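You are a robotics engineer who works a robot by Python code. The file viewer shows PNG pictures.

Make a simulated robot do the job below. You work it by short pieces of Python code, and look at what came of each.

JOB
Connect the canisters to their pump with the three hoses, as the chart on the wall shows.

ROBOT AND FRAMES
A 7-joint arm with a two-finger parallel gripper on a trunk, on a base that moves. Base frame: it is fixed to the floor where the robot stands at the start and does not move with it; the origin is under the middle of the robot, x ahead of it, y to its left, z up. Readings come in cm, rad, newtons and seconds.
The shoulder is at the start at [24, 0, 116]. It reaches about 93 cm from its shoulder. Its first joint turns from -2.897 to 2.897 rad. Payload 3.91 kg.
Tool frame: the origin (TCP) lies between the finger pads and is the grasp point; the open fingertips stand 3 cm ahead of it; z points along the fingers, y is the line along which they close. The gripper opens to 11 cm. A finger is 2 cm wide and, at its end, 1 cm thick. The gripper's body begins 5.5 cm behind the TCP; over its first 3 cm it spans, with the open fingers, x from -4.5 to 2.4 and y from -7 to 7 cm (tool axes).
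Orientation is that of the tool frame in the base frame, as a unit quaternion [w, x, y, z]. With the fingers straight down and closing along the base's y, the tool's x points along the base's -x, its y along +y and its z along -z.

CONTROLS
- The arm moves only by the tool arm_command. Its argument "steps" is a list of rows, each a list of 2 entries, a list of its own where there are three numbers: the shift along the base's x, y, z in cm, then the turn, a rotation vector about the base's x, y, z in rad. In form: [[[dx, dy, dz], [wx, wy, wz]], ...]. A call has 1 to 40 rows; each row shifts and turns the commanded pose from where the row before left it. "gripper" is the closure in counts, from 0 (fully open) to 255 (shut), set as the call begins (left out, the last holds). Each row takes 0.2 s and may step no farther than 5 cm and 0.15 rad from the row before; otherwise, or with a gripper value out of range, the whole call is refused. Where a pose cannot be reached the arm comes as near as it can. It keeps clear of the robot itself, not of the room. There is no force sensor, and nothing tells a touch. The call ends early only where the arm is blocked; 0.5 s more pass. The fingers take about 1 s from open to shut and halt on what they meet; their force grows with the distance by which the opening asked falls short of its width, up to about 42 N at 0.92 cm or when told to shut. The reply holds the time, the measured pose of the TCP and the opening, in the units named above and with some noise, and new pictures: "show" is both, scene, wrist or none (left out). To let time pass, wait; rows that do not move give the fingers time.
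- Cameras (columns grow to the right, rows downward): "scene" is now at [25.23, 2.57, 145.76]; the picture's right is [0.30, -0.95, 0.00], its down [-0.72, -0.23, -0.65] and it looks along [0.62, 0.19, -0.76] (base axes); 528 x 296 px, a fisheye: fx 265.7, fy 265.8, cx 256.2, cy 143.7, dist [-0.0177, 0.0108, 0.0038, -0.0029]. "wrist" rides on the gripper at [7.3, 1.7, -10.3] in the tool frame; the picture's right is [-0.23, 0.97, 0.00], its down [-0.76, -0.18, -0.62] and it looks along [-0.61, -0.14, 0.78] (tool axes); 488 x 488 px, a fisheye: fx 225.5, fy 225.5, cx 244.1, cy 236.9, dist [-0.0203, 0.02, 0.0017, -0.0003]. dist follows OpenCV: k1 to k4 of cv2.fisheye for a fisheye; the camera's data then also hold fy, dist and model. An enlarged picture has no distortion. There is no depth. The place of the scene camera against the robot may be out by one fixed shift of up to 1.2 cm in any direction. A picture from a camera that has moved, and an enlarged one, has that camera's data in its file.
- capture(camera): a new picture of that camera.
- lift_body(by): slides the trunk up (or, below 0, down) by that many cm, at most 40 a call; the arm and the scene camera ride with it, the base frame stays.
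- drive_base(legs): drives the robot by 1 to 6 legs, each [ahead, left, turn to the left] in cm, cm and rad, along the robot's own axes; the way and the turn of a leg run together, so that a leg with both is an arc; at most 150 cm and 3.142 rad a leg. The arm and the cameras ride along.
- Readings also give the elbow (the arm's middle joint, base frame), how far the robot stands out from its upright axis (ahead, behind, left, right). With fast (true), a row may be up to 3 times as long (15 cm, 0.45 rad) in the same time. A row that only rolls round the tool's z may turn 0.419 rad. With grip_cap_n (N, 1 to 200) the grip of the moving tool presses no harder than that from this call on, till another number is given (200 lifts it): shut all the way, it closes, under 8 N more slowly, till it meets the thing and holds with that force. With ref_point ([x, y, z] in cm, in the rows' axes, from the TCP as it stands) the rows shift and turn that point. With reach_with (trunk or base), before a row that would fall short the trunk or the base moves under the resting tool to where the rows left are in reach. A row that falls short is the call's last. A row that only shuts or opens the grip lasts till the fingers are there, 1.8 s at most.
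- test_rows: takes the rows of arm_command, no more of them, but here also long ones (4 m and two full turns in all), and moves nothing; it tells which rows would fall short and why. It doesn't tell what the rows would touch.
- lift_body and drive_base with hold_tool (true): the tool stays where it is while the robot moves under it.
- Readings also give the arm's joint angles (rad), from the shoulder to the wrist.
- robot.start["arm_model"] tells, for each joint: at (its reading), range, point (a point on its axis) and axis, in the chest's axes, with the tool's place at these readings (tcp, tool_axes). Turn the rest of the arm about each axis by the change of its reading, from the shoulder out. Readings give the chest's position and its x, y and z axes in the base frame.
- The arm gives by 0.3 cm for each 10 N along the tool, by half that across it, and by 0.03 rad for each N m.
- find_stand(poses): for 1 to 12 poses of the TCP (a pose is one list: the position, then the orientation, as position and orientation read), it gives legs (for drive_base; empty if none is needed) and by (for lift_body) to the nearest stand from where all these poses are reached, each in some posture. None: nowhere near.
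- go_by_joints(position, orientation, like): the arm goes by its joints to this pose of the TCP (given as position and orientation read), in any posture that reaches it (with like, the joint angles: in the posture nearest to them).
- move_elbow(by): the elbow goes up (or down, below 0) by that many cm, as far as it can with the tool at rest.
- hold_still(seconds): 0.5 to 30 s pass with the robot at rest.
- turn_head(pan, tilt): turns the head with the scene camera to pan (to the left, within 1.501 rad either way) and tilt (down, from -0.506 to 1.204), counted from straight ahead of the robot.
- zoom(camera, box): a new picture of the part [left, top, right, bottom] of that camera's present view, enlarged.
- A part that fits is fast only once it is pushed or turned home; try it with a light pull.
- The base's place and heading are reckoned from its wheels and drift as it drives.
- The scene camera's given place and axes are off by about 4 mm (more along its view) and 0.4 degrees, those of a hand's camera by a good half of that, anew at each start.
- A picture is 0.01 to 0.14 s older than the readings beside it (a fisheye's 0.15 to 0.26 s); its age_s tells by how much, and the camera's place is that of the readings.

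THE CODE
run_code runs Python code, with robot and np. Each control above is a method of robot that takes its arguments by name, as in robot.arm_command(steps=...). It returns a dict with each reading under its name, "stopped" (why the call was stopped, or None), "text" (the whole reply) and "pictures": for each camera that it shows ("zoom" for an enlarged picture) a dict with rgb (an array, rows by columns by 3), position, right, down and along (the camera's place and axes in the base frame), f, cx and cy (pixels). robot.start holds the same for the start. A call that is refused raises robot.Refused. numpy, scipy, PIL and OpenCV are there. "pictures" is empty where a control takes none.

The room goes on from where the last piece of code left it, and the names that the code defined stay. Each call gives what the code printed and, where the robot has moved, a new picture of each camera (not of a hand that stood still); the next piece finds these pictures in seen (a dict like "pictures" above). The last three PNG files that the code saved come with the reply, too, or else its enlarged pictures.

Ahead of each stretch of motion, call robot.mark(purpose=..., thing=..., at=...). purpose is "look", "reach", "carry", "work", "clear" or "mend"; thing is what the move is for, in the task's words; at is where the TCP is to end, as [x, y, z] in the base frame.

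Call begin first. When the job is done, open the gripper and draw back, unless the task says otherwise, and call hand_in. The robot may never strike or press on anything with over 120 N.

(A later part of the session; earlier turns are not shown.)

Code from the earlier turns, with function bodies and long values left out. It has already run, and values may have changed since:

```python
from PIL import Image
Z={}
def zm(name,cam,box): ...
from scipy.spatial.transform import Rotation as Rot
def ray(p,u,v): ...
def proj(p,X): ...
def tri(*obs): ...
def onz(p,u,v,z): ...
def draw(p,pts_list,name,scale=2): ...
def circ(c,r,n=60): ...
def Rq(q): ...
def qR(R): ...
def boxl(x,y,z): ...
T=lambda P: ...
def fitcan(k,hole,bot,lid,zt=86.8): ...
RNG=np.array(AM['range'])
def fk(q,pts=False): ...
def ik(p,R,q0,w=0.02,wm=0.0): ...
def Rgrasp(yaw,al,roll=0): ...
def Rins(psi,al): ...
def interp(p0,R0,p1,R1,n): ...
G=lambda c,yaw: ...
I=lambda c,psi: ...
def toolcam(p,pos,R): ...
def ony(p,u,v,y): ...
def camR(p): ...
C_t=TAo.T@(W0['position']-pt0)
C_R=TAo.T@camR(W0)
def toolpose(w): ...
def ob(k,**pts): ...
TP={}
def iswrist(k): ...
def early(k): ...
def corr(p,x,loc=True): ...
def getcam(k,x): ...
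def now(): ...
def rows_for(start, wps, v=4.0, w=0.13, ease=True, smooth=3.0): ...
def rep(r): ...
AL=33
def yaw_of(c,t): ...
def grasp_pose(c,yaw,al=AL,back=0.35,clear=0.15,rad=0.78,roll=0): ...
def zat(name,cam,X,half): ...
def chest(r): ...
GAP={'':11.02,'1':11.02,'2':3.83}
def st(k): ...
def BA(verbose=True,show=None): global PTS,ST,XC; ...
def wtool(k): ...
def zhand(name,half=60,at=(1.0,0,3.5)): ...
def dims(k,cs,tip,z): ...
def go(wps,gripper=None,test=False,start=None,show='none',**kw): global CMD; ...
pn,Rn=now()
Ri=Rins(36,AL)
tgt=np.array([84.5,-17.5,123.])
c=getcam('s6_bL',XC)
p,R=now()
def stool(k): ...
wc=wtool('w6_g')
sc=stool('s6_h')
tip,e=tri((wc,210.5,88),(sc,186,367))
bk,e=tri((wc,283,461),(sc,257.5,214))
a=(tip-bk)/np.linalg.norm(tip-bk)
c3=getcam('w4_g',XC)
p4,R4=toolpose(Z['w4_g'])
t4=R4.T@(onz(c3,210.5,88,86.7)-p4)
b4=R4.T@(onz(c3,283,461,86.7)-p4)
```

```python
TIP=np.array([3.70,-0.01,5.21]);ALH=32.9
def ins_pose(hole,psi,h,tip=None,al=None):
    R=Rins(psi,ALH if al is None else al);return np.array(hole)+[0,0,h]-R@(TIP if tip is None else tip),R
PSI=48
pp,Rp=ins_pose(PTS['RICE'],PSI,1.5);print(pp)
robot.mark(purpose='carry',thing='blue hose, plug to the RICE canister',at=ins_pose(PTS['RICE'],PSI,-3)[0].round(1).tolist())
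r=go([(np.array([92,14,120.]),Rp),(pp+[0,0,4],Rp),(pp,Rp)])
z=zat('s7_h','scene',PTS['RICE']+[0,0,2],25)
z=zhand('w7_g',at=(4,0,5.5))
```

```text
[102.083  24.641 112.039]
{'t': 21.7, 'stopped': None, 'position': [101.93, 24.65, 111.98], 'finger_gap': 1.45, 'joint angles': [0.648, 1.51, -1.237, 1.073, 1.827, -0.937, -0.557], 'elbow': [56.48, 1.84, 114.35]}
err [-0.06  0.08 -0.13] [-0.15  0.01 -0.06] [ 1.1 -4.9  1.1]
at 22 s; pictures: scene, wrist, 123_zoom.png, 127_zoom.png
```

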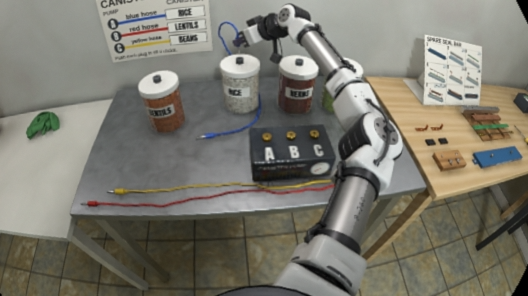

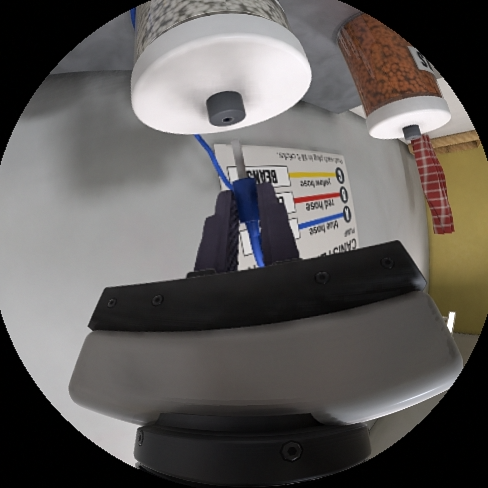

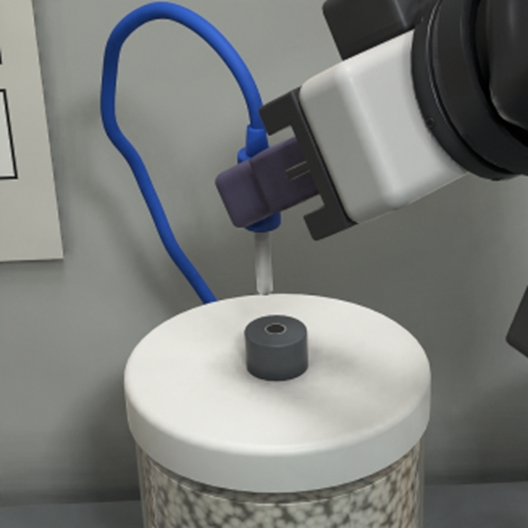

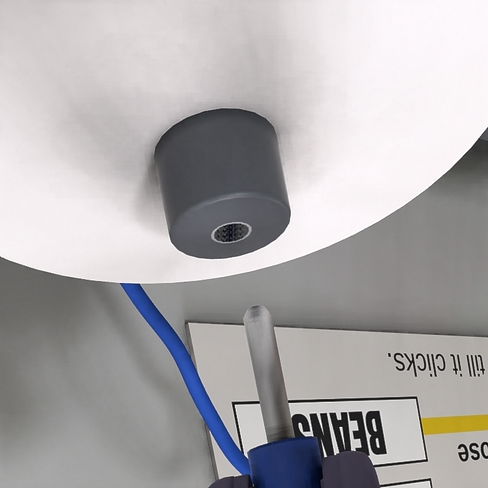

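```python
def rel(ks,kw,tip_s,tip_w,hole_s,hole_w):
    cs,cw=getcam(ks,XC),getcam(kw,XC)
    t,e1=tri((cs,*tip_s),(cw,*tip_w));h,e2=tri((cs,*hole_s),(cw,*hole_w))
    p,R=toolpose(Z[kw]);print('tip',t,e1,'model',p+R@TIP,'hole',h,e2,'hole-tip',h-t)
    return t,h
print(proj(getcam('s7_h',XC),PTS['RICE']),proj(getcam('w7_g',XC),PTS['RICE']))
p,R=now();print(proj(getcam('s7_h',XC),p+R@TIP),proj(getcam('w7_g',XC),p+R@TIP))
t,h=rel('s7_h','w7_g',(264.5,293),(256,309),(274,328.5),(231,232.5))
z=zat('s7_rice','scene',PTS['RICE']+[-5,0,-10],50)
```

```text
[277.384 327.994] [240.079 243.892]
[273.74  296.934] [256.386 308.898]
tip [104.133  26.89  105.824] [0.07, 0.07] model [103.642  26.482 105.984] hole [104.113  26.556 104.233] [0.1, 0.1] hole-tip [-0.02  -0.335 -1.591]
at 22 s; pictures: 131_zoom.png
```

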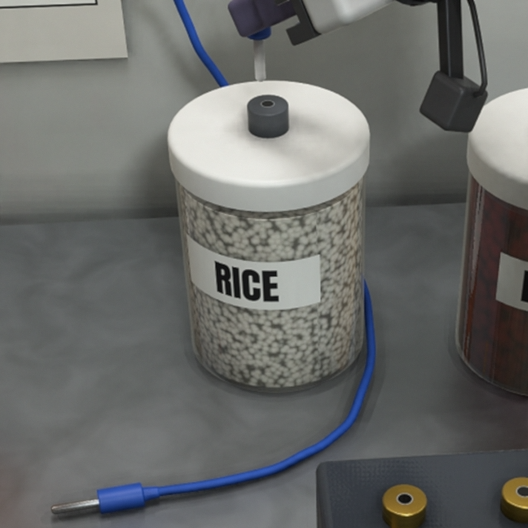

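```python
def plug_lines(tip,a):
    a=np.array(a,float);a/=np.linalg.norm(a);u=np.cross(a,[0,1,0.]);u/=np.linalg.norm(u);v=np.cross(a,u);t=np.linspace(0,2*np.pi,40)[:,None]
    ring=lambda s,r:tip-a*s+r*(np.cos(t)*u+np.sin(t)*v)
    return [ring(0,.17),ring(.2,.29),ring(3,.29),ring(3,.79),ring(5.8,.79),ring(6.8,.35),np.array([tip+a*3,tip-a*7])]
def avec(al): return np.array([np.cos(np.radians(al)),0,np.sin(np.radians(al))])
L=plug_lines(TIP,avec(ALH))
fing=[boxl((-.96,.96),(s*0.83,s*1.83),(-5.5,3)) for s in (1,-1)]
draw(stool('s7_h'),[(l,'red') for l in L]+[(f,'lime') for f in fing]+[(boxl((-2.4,2.4),(-5.5,5.5),(-6.5,-5.5)),'yellow')],'a.png')
z=zhand('w7_p')
draw(wtool('w7_p'),[(l,'red') for l in L],'b.png')
```

```text
at 22 s; pictures: a.png, b.png
```

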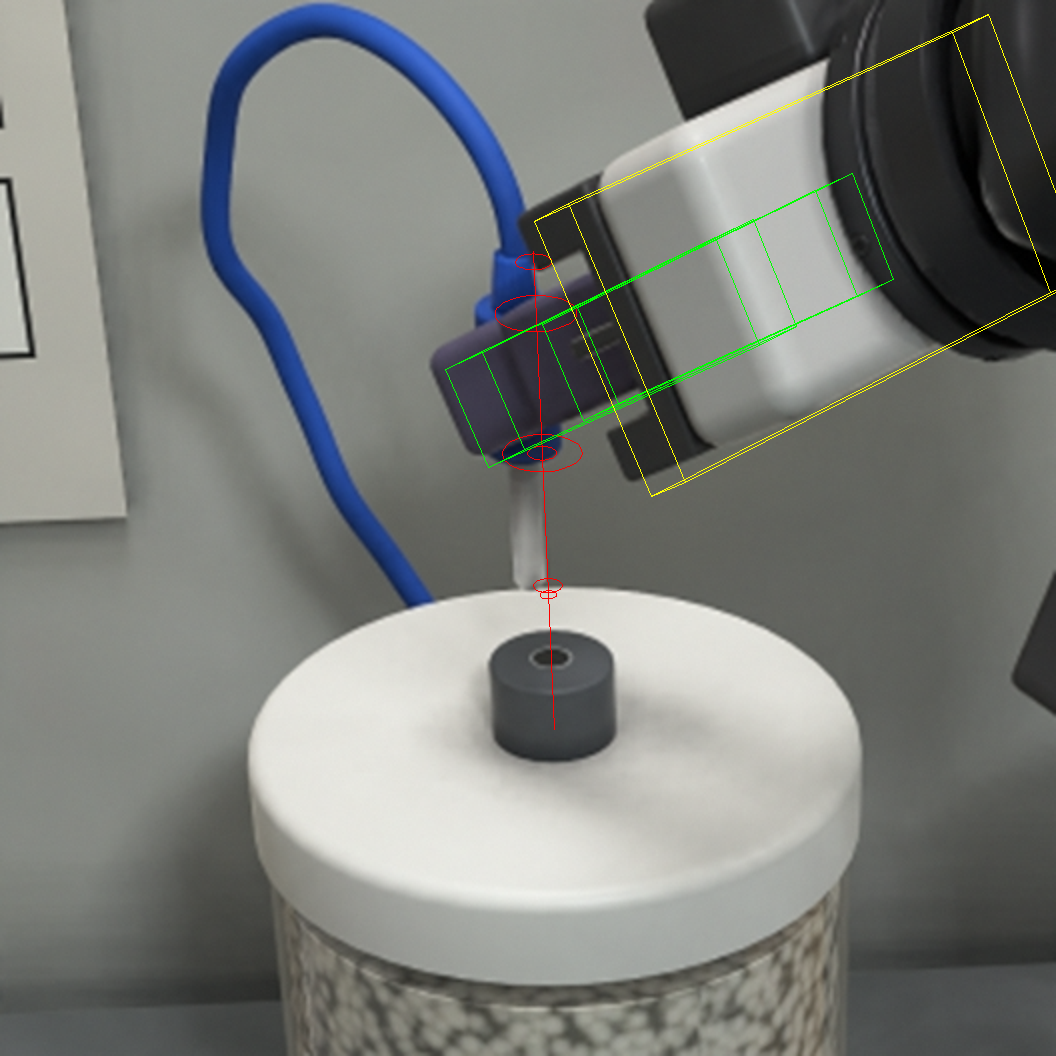

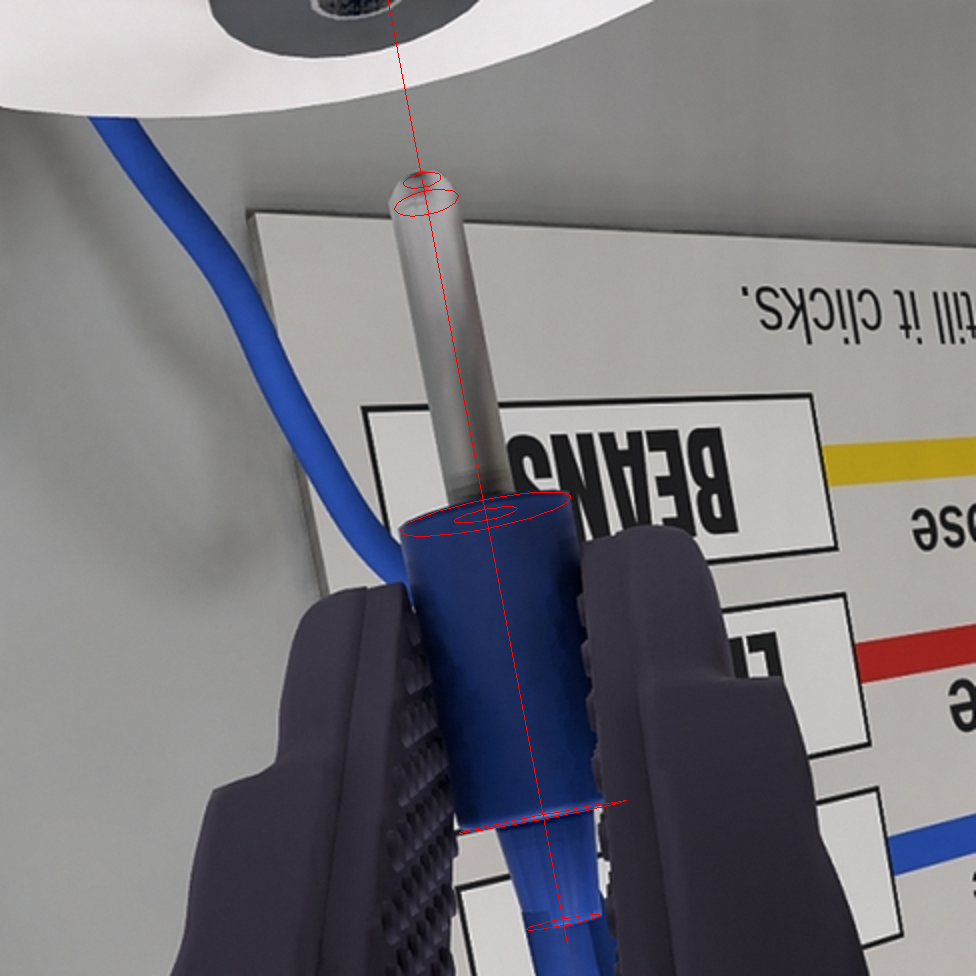

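```python
def rel(ks,kw,tip_s,tip_w,hole_s,hole_w,tip=None):
    cs,cw=getcam(ks,XC),getcam(kw,XC);p,R=toolpose(Z[kw]);t=p+R@(TIP if tip is None else tip)
    # tip on its wrist ray at the model's distance; scene camera shifted to see it there
    o,d=ray(cw,*tip_w);t=o+d*((t-o)@d)
    o,d=ray(cs,*tip_s);sh=(t-o)-d*((t-o)@d);cs=dict(cs);cs['position']=cs['position']+sh
    h,e=tri((cs,*hole_s),(cw,*hole_w))
    A=[];b=[]
    for c,uv in ((cs,hole_s),(cw,hole_w)):
        o,d=ray(c,*uv);n=np.array([-d[1],d[0]]);n/=np.linalg.norm(n);A.append(n);b.append(n@(o-t)[:2])
    print('scene shift',sh.round(2),'hole-tip: full',(h-t).round(3),e,'bearings',np.linalg.solve(A,b).round(3),'lateral',np.round(b,3))
    return h-t
def crop(k,u,v,h=40,s=6):
    im=Image.fromarray(Z[k]['rgb']).crop((int(u-h),int(v-h),int(u+h),int(v+h))).resize((2*h*s,2*h*s),Image.BICUBIC);return im
def crops(name,*a):
    ims=[crop(*x) for x in a];W=sum(i.width for i in ims);o=Image.new('RGB',(W,max(i.height for i in ims)));x=0
    for i in ims:o.paste(i,(x,0));x+=i.width
    o.save(name)
d=rel('s7_h','w7_g',(264.7,293),(256,309),(274.7,328.3),(231,232.5))
crops('c.png',('s7_h',270,305,40,6),('w7_g',244,270,60,4))
```

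```text
scene shift [-0.05 -0.37 -0.14] hole-tip: full [-0.045 -0.346 -1.535] [0.01, 0.01] bearings [-0.048 -0.345] lateral [-0.342 -0.227]
at 22 s; pictures: c.png
```

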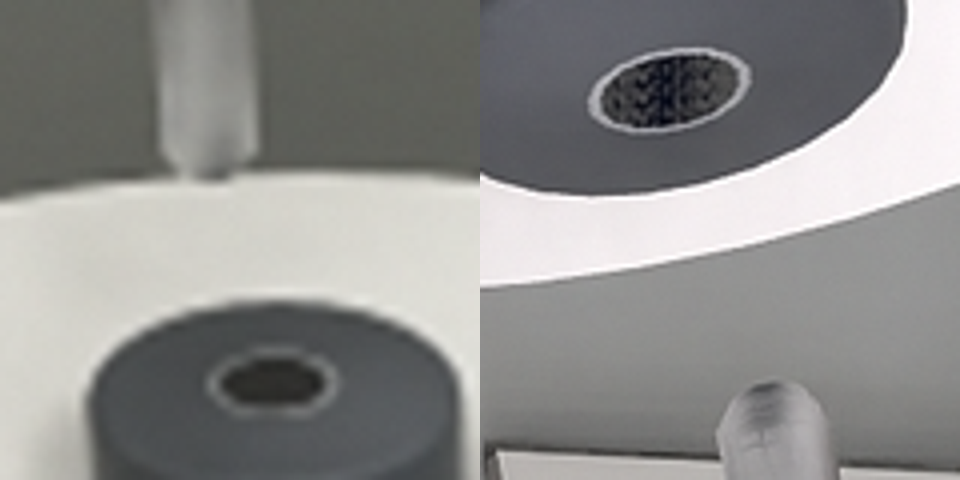

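```python
def shift(d,n=None,gripper=None,step=0.8,rot=(0,0,0),**kw):
    d=np.array(d,float);n=n or max(2,int(np.ceil(np.linalg.norm(d)/step)))
    a=dict(steps=[[(d/n).tolist(),(np.array(rot)/n).tolist()] for i in range(n)],**kw)
    if gripper is not None:a['gripper']=gripper
    r=robot.arm_command(**a);rep(r)
    if r['stopped']:print(r['text'])
    return r
def look(i,X,tip=None,hs=22,hw=40):
    p,R=now();T_=p+R@(TIP if tip is None else tip)
    zat(f's{i}_h','scene',T_,hs);zat(f'w{i}_g','wrist',T_,hw)
    a=proj(getcam(f's{i}_h',XC),T_);b=proj(getcam(f'w{i}_g',XC),T_);print('model tip px',a,b,'tip',T_.round(2),'hole px',proj(getcam(f's{i}_h',XC),X),proj(getcam(f'w{i}_g',XC),X))
r=shift([-0.045,-0.345,-1.23])
look(8,PTS['RICE'])
```

```text
{'t': 22.5, 'stopped': None, 'position': [101.96, 24.38, 110.85], 'finger_gap': 1.45, 'joint angles': [0.661, 1.478, -1.251, 1.089, 1.822, -0.916, -0.574], 'elbow': [56.43, 1.59, 114.0]}
model tip px [272.756 277.315] [250.245 274.753] tip [103.66  26.18 104.89] hole px [268.07  283.578] [257.164 254.965]
at 23 s; pictures: scene, wrist, 139_zoom.png, 142_zoom.png
```

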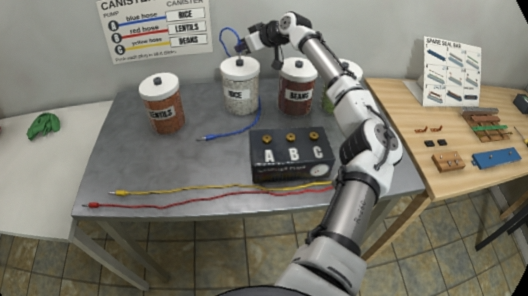

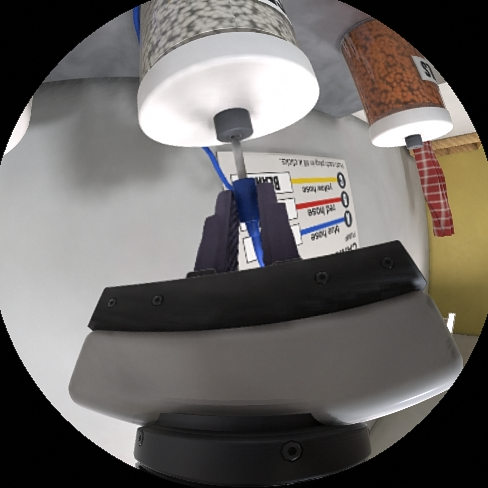

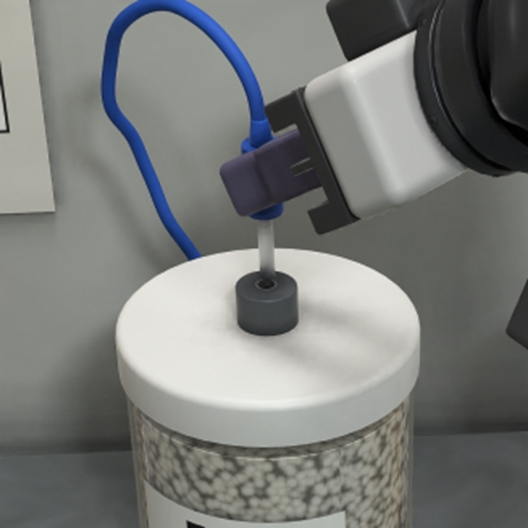

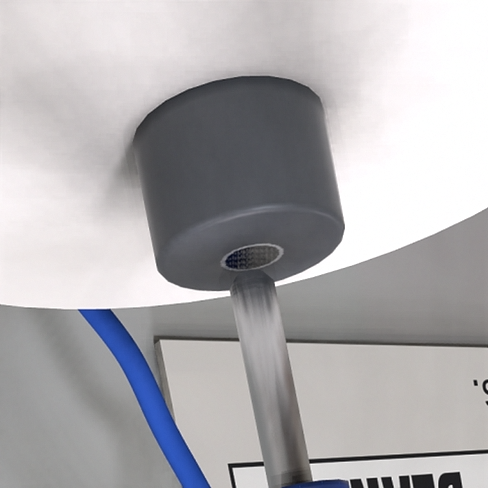

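```python
crops('c.png',('s8_h',266,270,40,6),('w8_g',252,270,60,4))
d=rel('s8_h','w8_g',(266.5,278),(250.2,274.7),(266,284),(252,257.5))
```

```text
scene shift [ 0.03 -0.26  0.02] hole-tip: full [-0.077  0.026 -0.213] [0.01, 0.01] bearings [-0.069  0.028] lateral [0.032 0.067]
at 23 s; pictures: c.png
```

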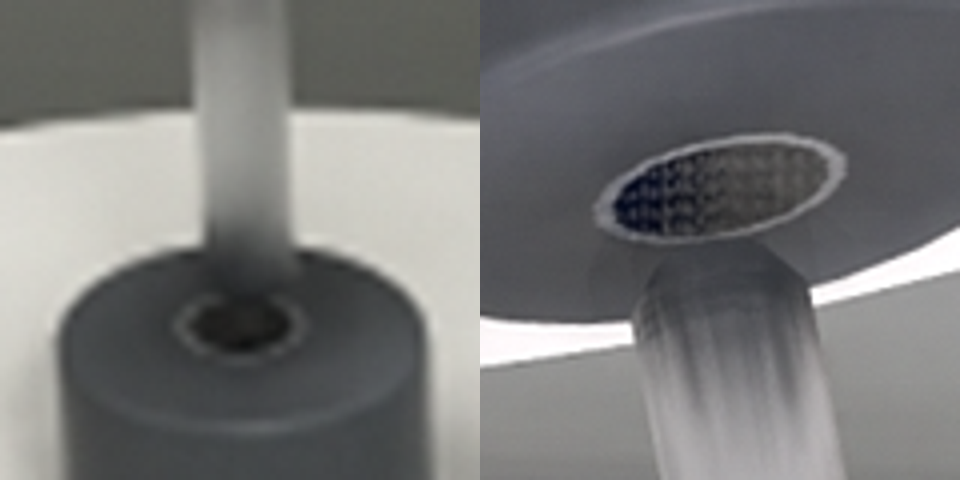

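```python
robot.mark(purpose='work',thing='blue hose, plug into the RICE canister',at=(now()[0]+[0,0,-3.3]).round(1).tolist())
rows=[[[-0.04,0.06,-0.05],[0,0,0]],[[0,0,-0.2],[0,0,0]],[[0,0,-0.3],[0,0,0]],[[0,0,-0.4],[0,0,0]],[[0,0,-0.45],[0,0,0]]]
r=robot.arm_command(steps=rows);rep(r)
look(9,PTS['RICE'],tip=TIP-2*avec(ALH),hw=45)
```

```text
{'t': 24.0, 'stopped': None, 'position': [101.77, 24.34, 109.45], 'finger_gap': 1.45, 'joint angles': [0.663, 1.456, -1.253, 1.096, 1.81, -0.904, -0.581], 'elbow': [56.17, 1.63, 113.5]}
model tip px [271.825 275.584] [249.71  268.102] tip [103.52  26.22 105.43] hole px [268.594 292.186] [240.814 212.086]
at 24 s; pictures: scene, wrist, 148_zoom.png, 151_zoom.png
```

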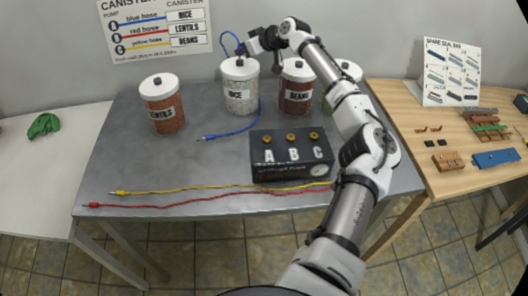

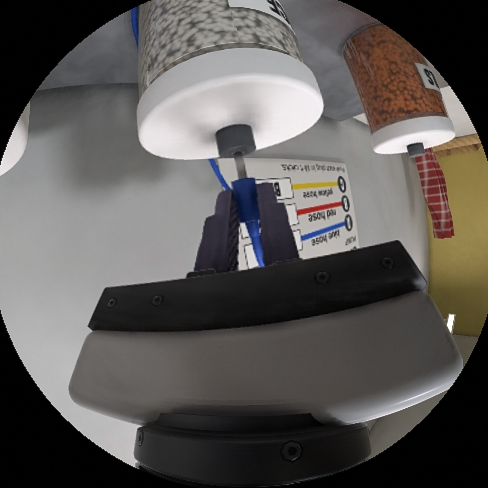

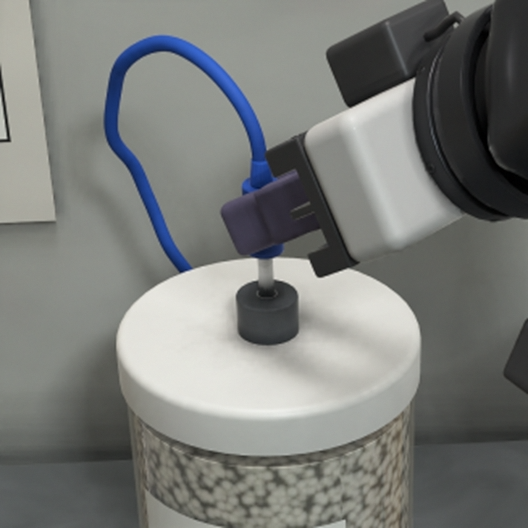

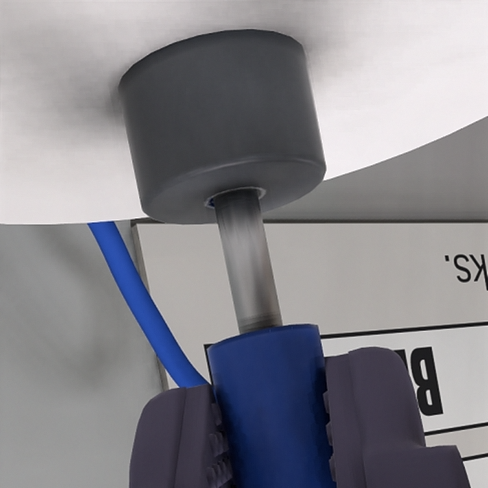

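```python
rows=[[[0,0,dz],[0,0,0]] for dz in (-0.5,-0.5,-0.45,-0.35,-0.25,-0.15)]
r=robot.arm_command(steps=rows);rep(r)
look(10,PTS['RICE'],tip=TIP-3*avec(ALH),hw=45)
draw(wtool('w10_g'),[(l,'red') for l in plug_lines(TIP,avec(ALH))],'b.png')
Image.fromarray(Z['s10_h']['rgb']).save('a.png')
```

```text
{'t': 25.5, 'stopped': None, 'position': [101.76, 24.44, 107.81], 'finger_gap': 1.45, 'joint angles': [0.667, 1.417, -1.251, 1.103, 1.794, -0.887, -0.6], 'elbow': [56.52, 1.36, 111.88]}
model tip px [273.964 273.508] [247.519 264.334] tip [103.56  26.15 104.82] hole px [268.374 276.794] [252.454 249.888]
at 26 s; pictures: scene, wrist, b.png, a.png
```

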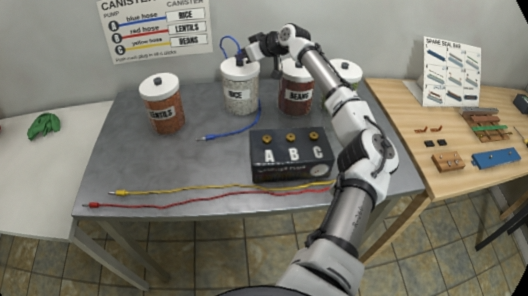

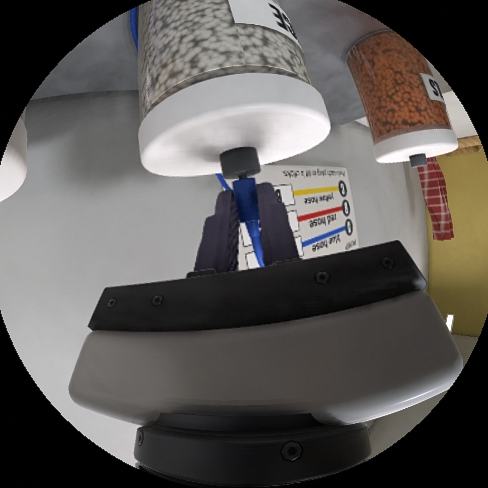

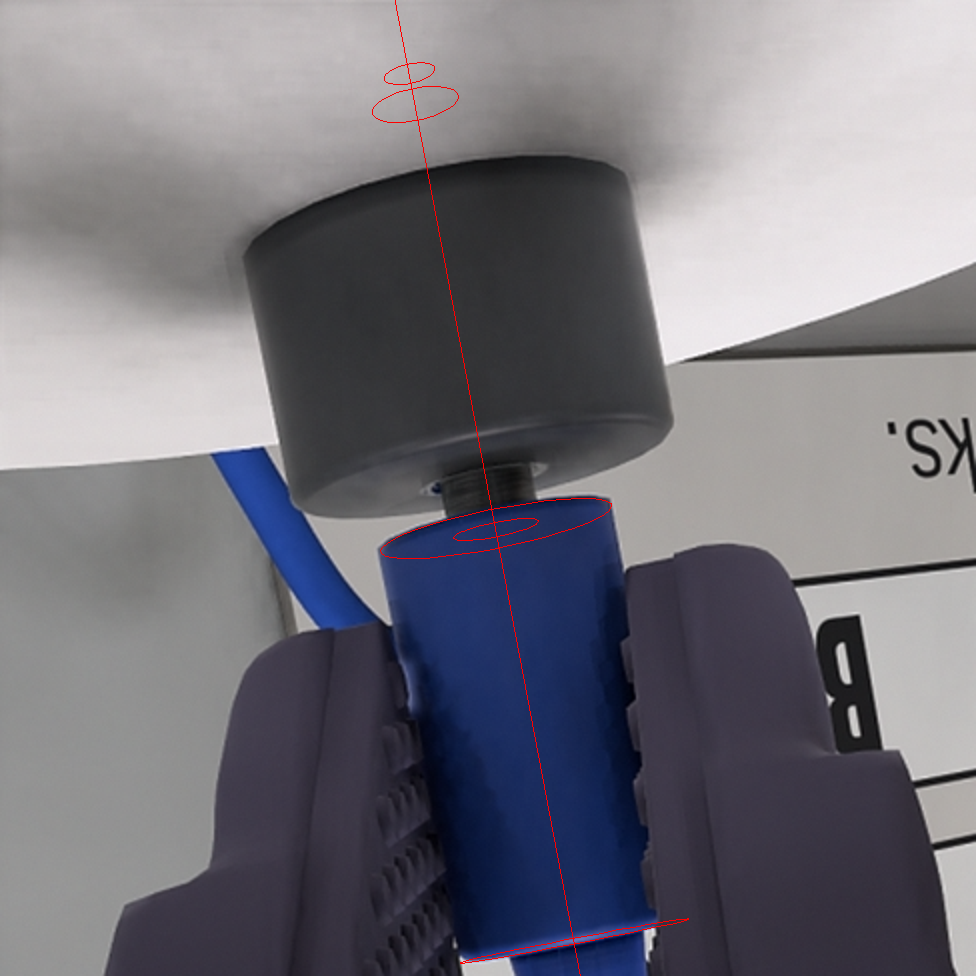

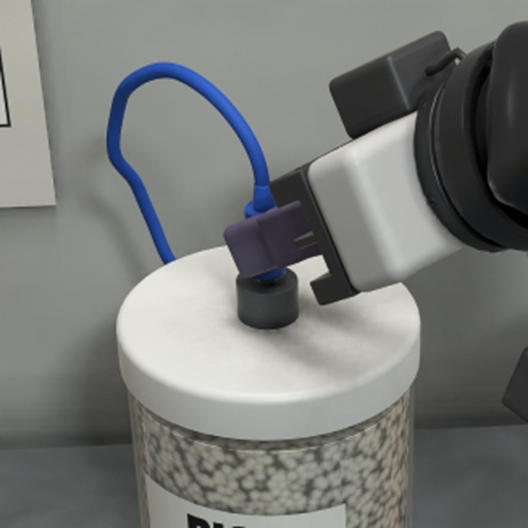

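```python
for k in ('w7_g','w8_g','w9_g','w10_g'):
    p,R=toolpose(Z[k]);print(k,p.round(2),(R.T@Rot.from_matrix(R@Rp.T).as_rotvec()*1000).round(1))
def gap(k,hole,tip=None,al=None):
    # distance from the plug's shoulder to the socket's top, along the plug's axis
    c=wtool(k);a=avec(ALH if al is None else al);f=(TIP if tip is None else tip)-3*a;o,d=ray(c,*hole)
    s=np.linalg.lstsq(np.stack([a,-d],1),o-f,rcond=None)[0];return s[0],(f+a*s[0]-o-d*s[1])
print(gap('w9_g',(235,198)),gap('w10_g',(241.5,239.5)))
```

```text
w7_g [102.03  24.72 111.91] [ 0.6 -4.1 -3. ]
w8_g [102.03  24.43 110.83] [ 1.  -5.3 -2.9]
w9_g [101.91  24.45 109.35] [-0.3 -6.6 -3.3]
w10_g [101.94  24.36 107.72] [ -1.1 -14.9  -3.2]
(np.float64(1.9696517353863499), array([-0.001,  0.019,  0.002])) (np.float64(0.3354355966640098), array([-0.001,  0.017,  0.001]))
at 26 s; pictures: none, as the robot has not moved
```

```python
r=robot.arm_command(steps=[[[0,0,-0.25],[0,0,0]]]*2);rep(r)
look(11,PTS['RICE'],tip=TIP-3*avec(ALH),hw=45)
p,R=now();print(p.round(2),(R.T@Rot.from_matrix(R@Rp.T).as_rotvec()*1000).round(1))
draw(wtool('w11_g'),[(l,'red') for l in plug_lines(TIP,avec(ALH))],'b.png')
Image.fromarray(Z['s11_h']['rgb']).save('a.png')
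```

```text
{'t': 26.1, 'stopped': None, 'position': [101.8, 24.43, 107.53], 'finger_gap': 1.45, 'joint angles': [0.667, 1.412, -1.251, 1.103, 1.791, -0.883, -0.604], 'elbow': [56.25, 1.61, 111.8]}
model tip px [273.21  272.639] [247.519 264.334] tip [103.48  26.17 104.56] hole px [268.069 269.297] [250.806 270.179]
[101.85  24.39 107.46] [ -0.1 -16.2  -5.9]
at 26 s; pictures: scene, wrist, b.png, a.png
```

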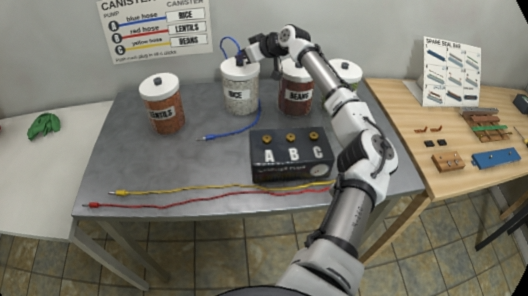

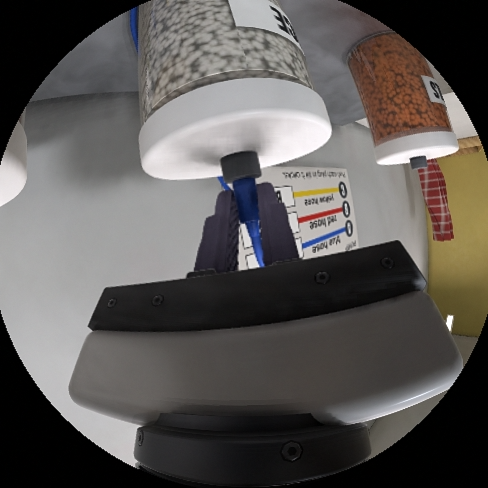

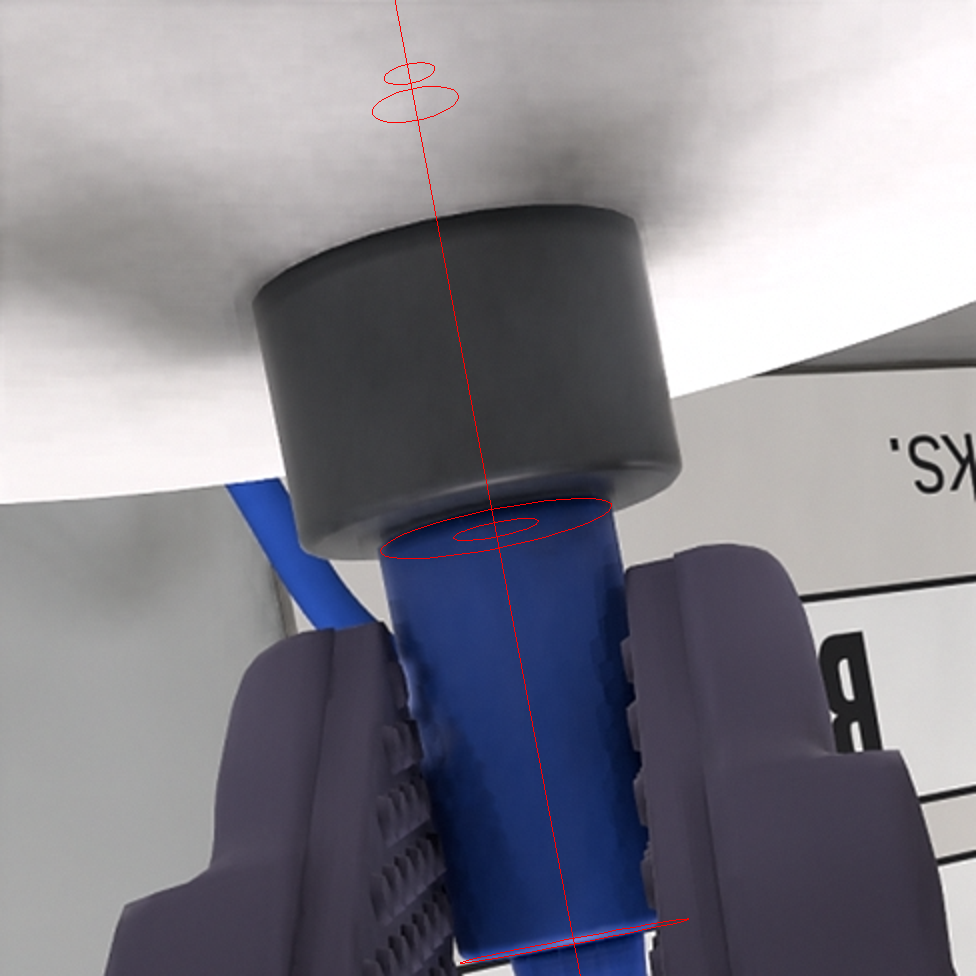

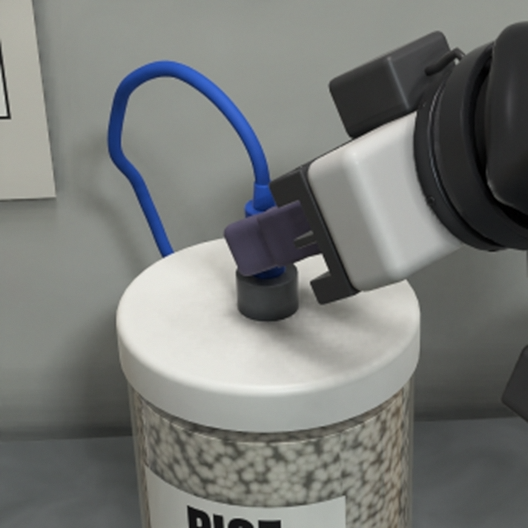

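```python
r=robot.arm_command(steps=[[[0,0,0.31],[0,0,0]]]*3);rep(r)
look(12,PTS['RICE'],tip=TIP-3*avec(ALH),hw=45)
p,R=now();print(p.round(2),(R.T@Rot.from_matrix(R@Rp.T).as_rotvec()*1000).round(1))
draw(wtool('w12_g'),[(l,'red') for l in plug_lines(TIP,avec(ALH))],'b.png')
Image.fromarray(Z['s12_h']['rgb']).save('a.png')
```

```text
{'t': 27.1, 'stopped': None, 'position': [101.84, 24.47, 107.56], 'finger_gap': 1.45, 'joint angles': [0.665, 1.419, -1.251, 1.103, 1.785, -0.895, -0.592], 'elbow': [56.33, 1.45, 111.95]}
model tip px [267.143 271.373] [247.519 264.334] tip [103.51  26.08 104.46] hole px [259.583 266.341] [258.941 276.429]
[101.92  24.31 107.39] [-3.4 -3.8 -2.1]
at 27 s; pictures: scene, wrist, b.png, a.png
```

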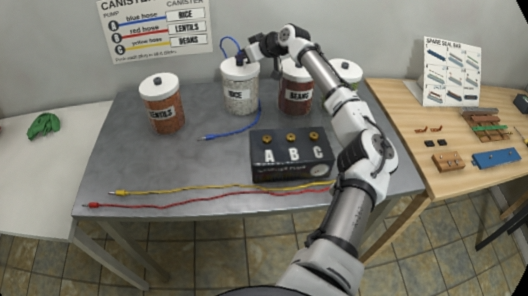

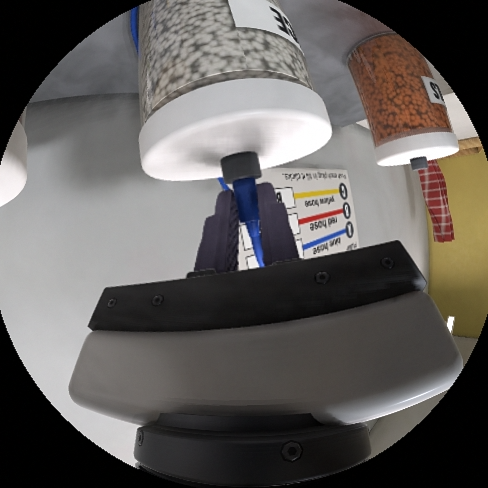

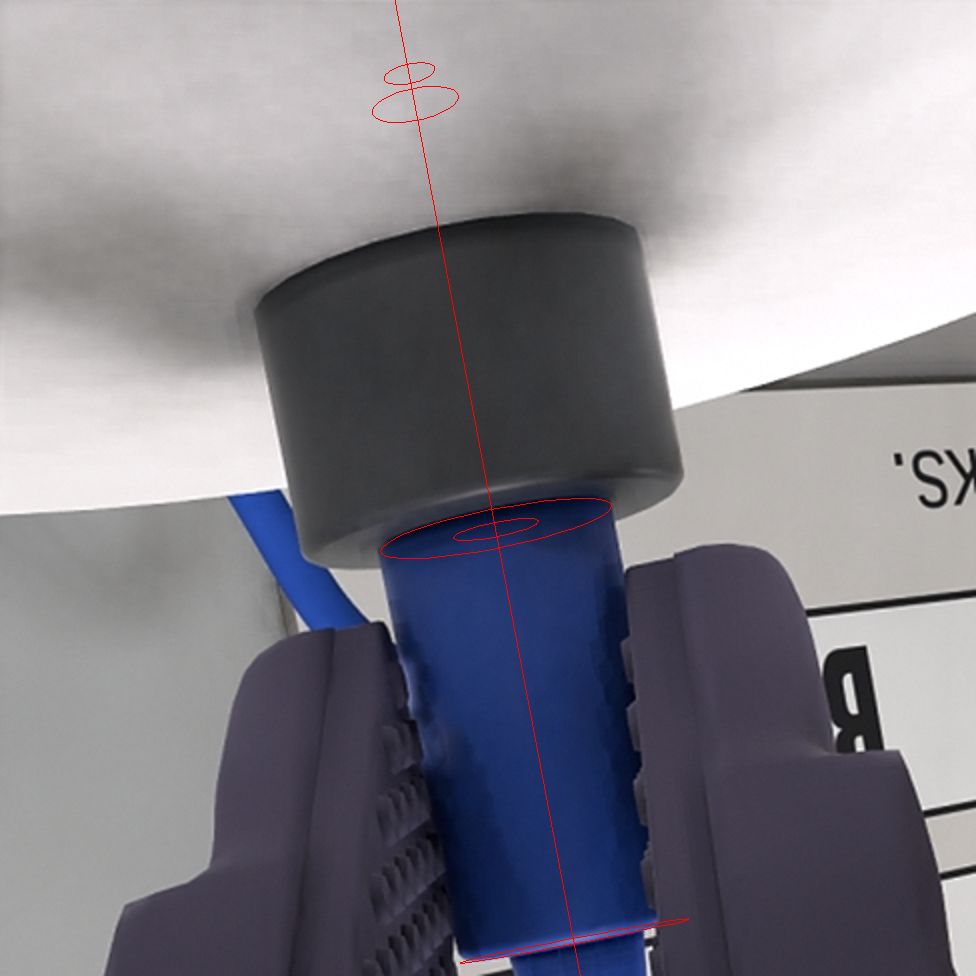

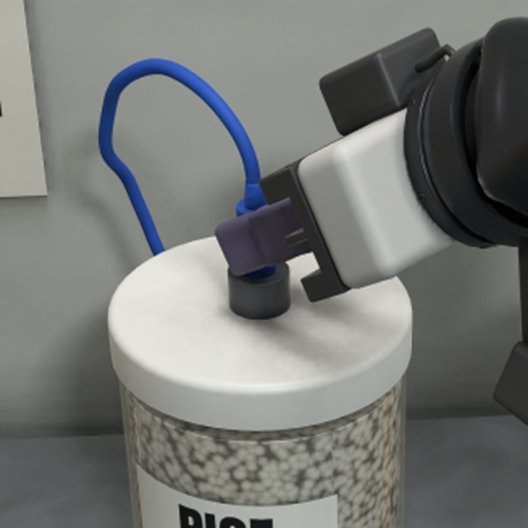

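```python
z=zat('s12_bL','scene',[85,33,86.7],30)
z=zat('s12_o','scene',[88,24,92],60)
```

```text
at 27 s; pictures: 180_zoom.png, 183_zoom.png
```

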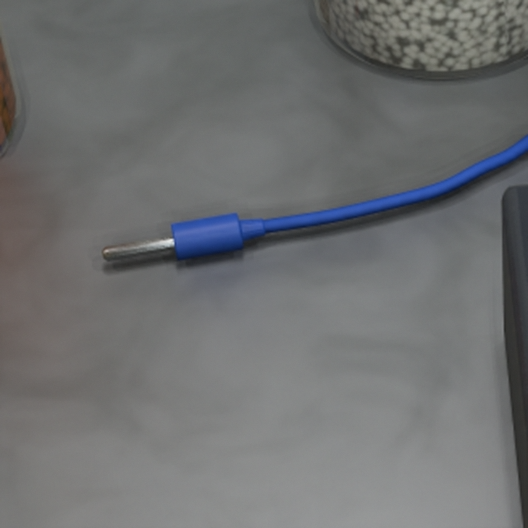

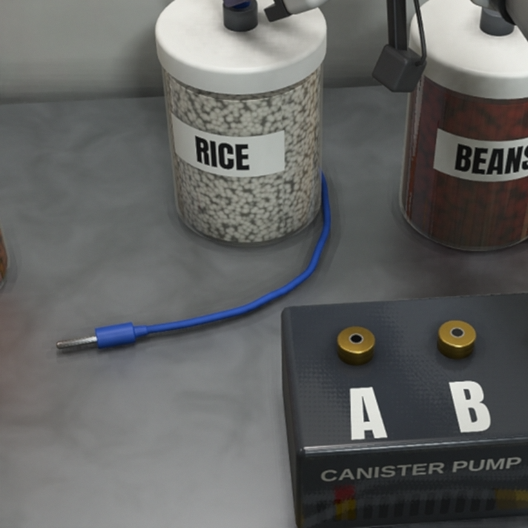

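```python
ZP=86.7;ZT=85.9
def plug_scene(k,cen,tip,back=None):
    c=getcam(k,XC);a=onz(c,*cen,ZP);t=onz(c,*tip,ZP);b=a if back is None else onz(c,*back,ZP)
    y=np.degrees(np.arctan2(*(t-b)[[1,0]]));print(a,t,np.linalg.norm(t-a),y);return a,y
cen,yaw=plug_scene('s12_bL',(208,236),(103,255),(265,227))
CH=np.array([16.05,21.1,116.]);RB=Rot.from_rotvec([0,0,-0.0021]).as_matrix()
def fkb(q):
    p,R,P,A=fk(q,True);return RB@p+CH,RB@R,P@RB.T+CH
def ikb(p,R,q0,w=0.15,wm=0.05): return ik(RB.T@(p-CH),RB.T@R,q0,w,wm)
def grid(x,y,z,n=(3,3,3)): return np.array([[a,b,c] for a in np.linspace(*x,n[0]) for b in np.linspace(*y,n[1]) for c in np.linspace(*z,n[2])])
t_=np.linspace(0,2*np.pi,16,endpoint=False)
HAND={'body':grid((-2.4,2.4),(-5.6,5.6),(-11,-5.5),(3,7,3)),'bump':grid((-4.5,-2),(-2.5,2.5),(-11,-6.5),(2,3,3)),
 'cam':C_t+grid((-1.7,1.7),(-1.7,1.7),(-3.0,0.2))@C_R.T,'wrist':np.array([[5*np.cos(t),5*np.sin(t),z] for t in t_ for z in (-11.5,-14,-17,-20.5,-24)])}
PEAS=np.array([103.5,-8.5,104.6]);PUMPC=np.array([76.4,11.6]);PYAW=np.radians(4.8)
EXTRA=[]
def sdf(P):
    o={}
    def cyl(c,r,top):
        dr=np.linalg.norm(P[:,:2]-c[:2],axis=1)-r;dz=P[:,2]-top
        return np.where((dr>0)&(dz>0),np.hypot(dr,dz),np.maximum(dr,dz))
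    for n,c in (('rice',PTS['RICE']),('beans',PTS['BEANS']),('len',PTS['LEN']),('peas',PEAS)): o[n]=np.minimum(cyl(c,6.5,103.0),cyl(c,1.2,104.6))
    d=P[:,:2]-PUMPC;u=d@[np.cos(PYAW),np.sin(PYAW)];v=d@[-np.sin(PYAW),np.cos(PYAW)]
    q=np.stack([abs(u)-6.1,abs(v)-10.9,P[:,2]-94.4],1);o['pump']=np.linalg.norm(np.maximum(q,0),axis=1)+np.minimum(q.max(1),0)
    o['sock']=np.min([cyl(PTS[n],1.2,95.7) for n in 'ABC'],0)
    for n in EXTRA:o['plug'+n]=cyl(PTS[n],0.8,PTS[n][2]+4.5)
    e=-(P[:,0]-(60.6-0.087*(P[:,1]-21)));dz=P[:,2]-ZT;o['table']=np.where((e>0)&(dz>0),np.hypot(e,dz),np.maximum(e,dz))
    return o
def clearance(start,rows,q0,gap=4,lim=3.0):
    p,R=start;q=np.array(q0);best={};qs=[]
    parts=dict(HAND);parts['fing']=np.r_[grid((-1,1),(gap/2,gap/2+1.3),(-5.5,3),(2,2,5)),grid((-1,1),(-gap/2-1.3,-gap/2),(-5.5,3),(2,2,5))]
    for i,(d,w) in enumerate(rows):
        p=p+d;R=Rot.from_rotvec(w).as_matrix()@R;q,e=ikb(p,R,q);P=fkb(q)[2];qs.append(q)
        for n,X in list(parts.items())+[('fore',None)]:
            Y=p+X@R.T if X is not None else np.linspace(P[3],P[5],12)
            for k,s in sdf(Y).items():
                m=s.min()-(5.5 if X is None else 0)
                if m<best.get((n,k),(1e9,))[0]:best[(n,k)]=(round(float(m),1),i)
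    print(len(rows),{k:v for k,v in best.items() if v[0]<lim});print('q end',q.round(2),'elbow',P[3].round(0),'min marg',np.minimum(np.array(qs)-RNG[:,0],RNG[:,1]-np.array(qs)).min(0).round(2))
    return q
def rot_via(q0,pose1,qguess,n=4):
    q1,e=ikb(*pose1,np.array(qguess),0.02,0.0);print('goal q',q1.round(2),round(e,2))
    return [fkb(q0+(q1-q0)*s) for s in np.linspace(0,1,n+1)[1:-1]]
gp,gR=grasp_pose(cen,yaw,rad=0.79,clear=0.12)
q0=np.array(r['joint angles']);pn,Rn=now();print(gp)
back=pn+np.array([-np.cos(np.radians(PSI))*6,-np.sin(np.radians(PSI))*6,3])
via=rot_via(q0,(gp+[0,0,14],gR),[0.55,1.5,-1.3,1.3,1.7,-1.4,2.1])
for v in via:print(v[0],v[1][:,0],v[1][:,2])
wps=[(back,Rn),(np.array([91,22,114.]),via[0][1]),(np.array([87,26,113.]),via[1][1]),(np.array([85,30,109.]),via[2][1]),(gp+[0,0,13],gR),(gp+[0,0,5],gR)]
rows=rows_for((pn,Rn),wps,w=0.145);clearance((pn,Rn),rows,q0);print(robot.test_rows(steps=rows)['text'])
```

```text
[86.719 35.82  86.7  ] [85.589 40.082 86.7  ] 4.408270790286408 104.1913622949978
[87.073 34.421 89.091]
goal q [ 0.51  1.45 -1.26  1.17  1.87 -1.58  2.  ] 0.0
[ 98.563  28.07  105.582] [-0.816 -0.069 -0.574] [ 0.397  0.656 -0.642]
[ 94.883  30.94  104.342] [-0.964  0.259 -0.06 ] [ 0.22   0.649 -0.728]
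[ 90.992  33.054 103.5  ] [-0.719  0.57   0.398] [ 0.04   0.606 -0.794]
25 {('body', 'rice'): (2.9, 24), ('fing', 'rice'): (1.3, 0)}
q end [ 0.54  1.45 -1.52  1.17  1.98 -1.37  1.89] elbow [ 58.   6. 112.] min marg [1.98 0.57 1.04 1.08 0.81 0.59 1.1 ]
every row is in reach
at 27 s; pictures: scene, wrist
```

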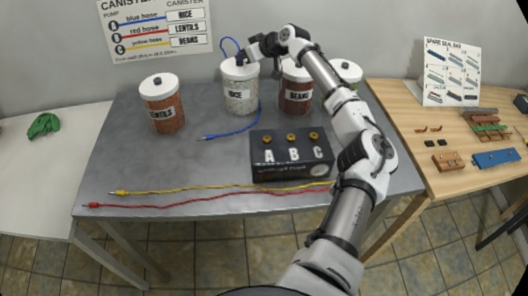

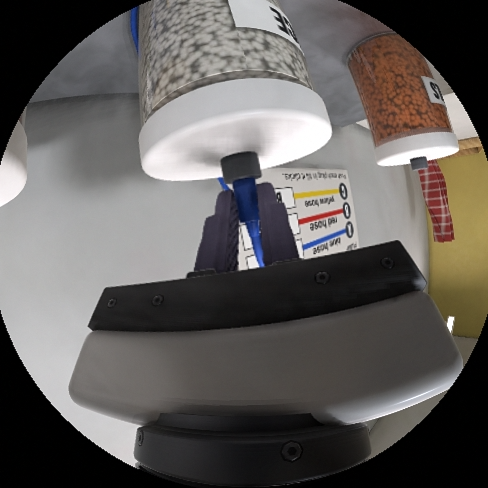

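```python
clearance((gp+[0,0,5],gR),rows_for((gp+[0,0,5],gR),[(gp,gR)]),[0.54,1.45,-1.52,1.17,1.98,-1.37,1.89],lim=5)
robot.mark(purpose='clear',thing='blue hose, plug in the RICE canister',at=back.round(1).tolist())
r=robot.arm_command(steps=[[[0,0,0],[0,0,0]]],gripper=165);rep(r)
robot.mark(purpose='reach',thing='blue hose, other plug',at=gp.round(1).tolist())
r=go(wps,w=0.145)
z=zat('w13_p','wrist',cen+[0,1,0],55)
print(proj(getcam('w13_p',XC),cen))
z=zat('s13_rice','scene',PTS['RICE']+[0,0,3],30)
```

```text
5 {('body', 'rice'): (2.9, 4), ('body', 'pump'): (4.0, 4), ('wrist', 'rice'): (3.0, 4), ('fing', 'table'): (0.1, 4), ('fore', 'rice'): (2.8, 4)}
q end [ 0.53  1.36 -1.53  1.13  1.92 -1.34  1.84] elbow [ 58.   6. 109.] min marg [2.32 0.73 1.04 1.1  0.89 0.64 1.12]
{'t': 27.8, 'stopped': None, 'position': [101.93, 24.42, 107.55], 'finger_gap': 3.84, 'joint angles': [0.665, 1.421, -1.25, 1.101, 1.785, -0.897, -0.592], 'elbow': [56.21, 1.75, 112.15]}
{'t': 33.3, 'stopped': None, 'position': [86.94, 34.57, 94.23], 'finger_gap': 3.84, 'joint angles': [0.524, 1.632, -1.789, 1.162, 2.29, -1.229, 1.782], 'elbow': [58.83, 6.03, 116.72]}
err [-0.05  0.22  0.1 ] [-0.13  0.15  0.14] [1.9 1.8 6.2]
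[236.487 308.518]
at 33 s; pictures: scene, wrist, 194_zoom.png, 196_zoom.png
```

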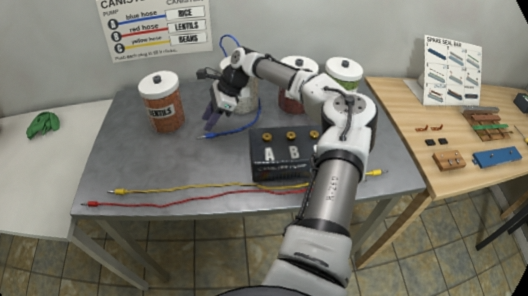

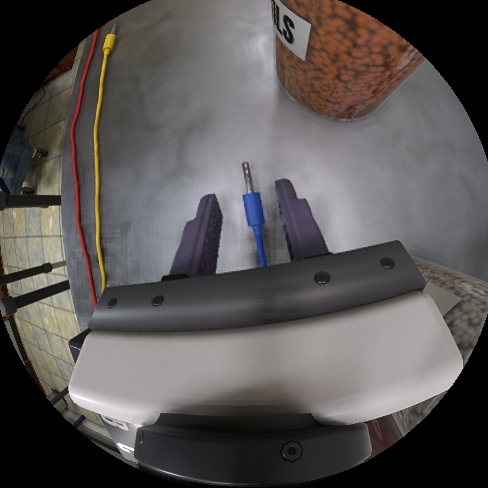

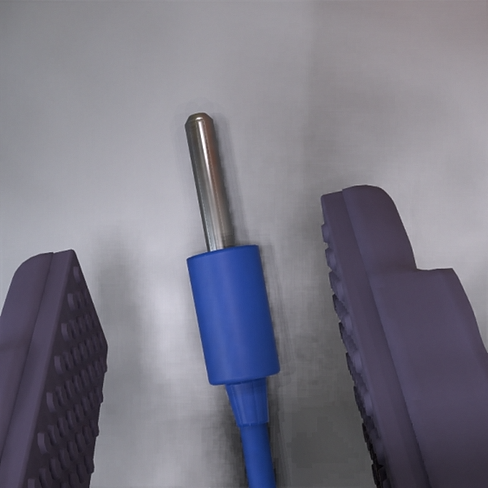

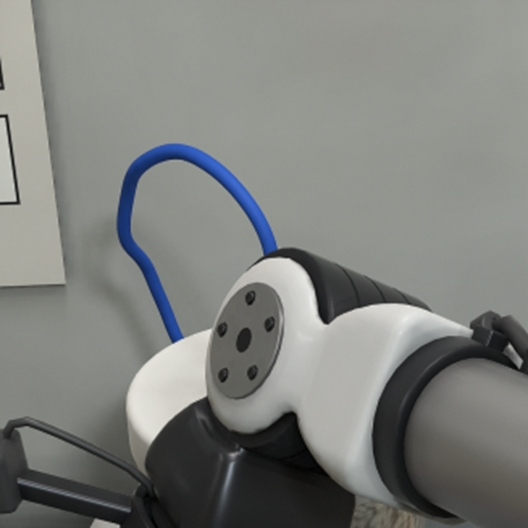

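```python
for z in (86.4,86.7,87): c_,y_=dims('w13_p',[(187,259),(258,246),(209,384),(280,370)],(198.5,114),z)
cen,yaw=dims('w13_p',[(187,259),(258,246),(209,384),(280,370)],(198.5,114),ZP)
gp,gR=grasp_pose(cen,yaw,rad=0.79,clear=0.12,back=0.42);print(gp)
r=go([(gp+[0,0,2],gR),(gp,gR)],v=2.5,smooth=2)
z=zhand('w14_g')
```

```text
86.4 dia 1.6 1.623 len 2.8 pin 3.038 [86.636 35.676 86.4  ] 103.8
86.7 dia 1.577 1.599 len 2.758 pin 2.993 [86.66  35.672 86.7  ] 103.8
87 dia 1.553 1.575 len 2.717 pin 2.948 [86.685 35.669 87.   ] 103.8
86.7 dia 1.577 1.599 len 2.758 pin 2.993 [86.66  35.672 86.7  ] 103.8
[87.021 34.203 89.091]
{'t': 34.6, 'stopped': None, 'position': [86.98, 34.24, 89.08], 'finger_gap': 3.86, 'joint angles': [0.52, 1.553, -1.829, 1.138, 2.253, -1.168, 1.749], 'elbow': [58.88, 5.98, 114.14]}
err [ 0.06  0.04 -0.03] [-0.04  0.04 -0.01] [ 3.   2.  -3.9]
at 35 s; pictures: scene, wrist, 205_zoom.png
```

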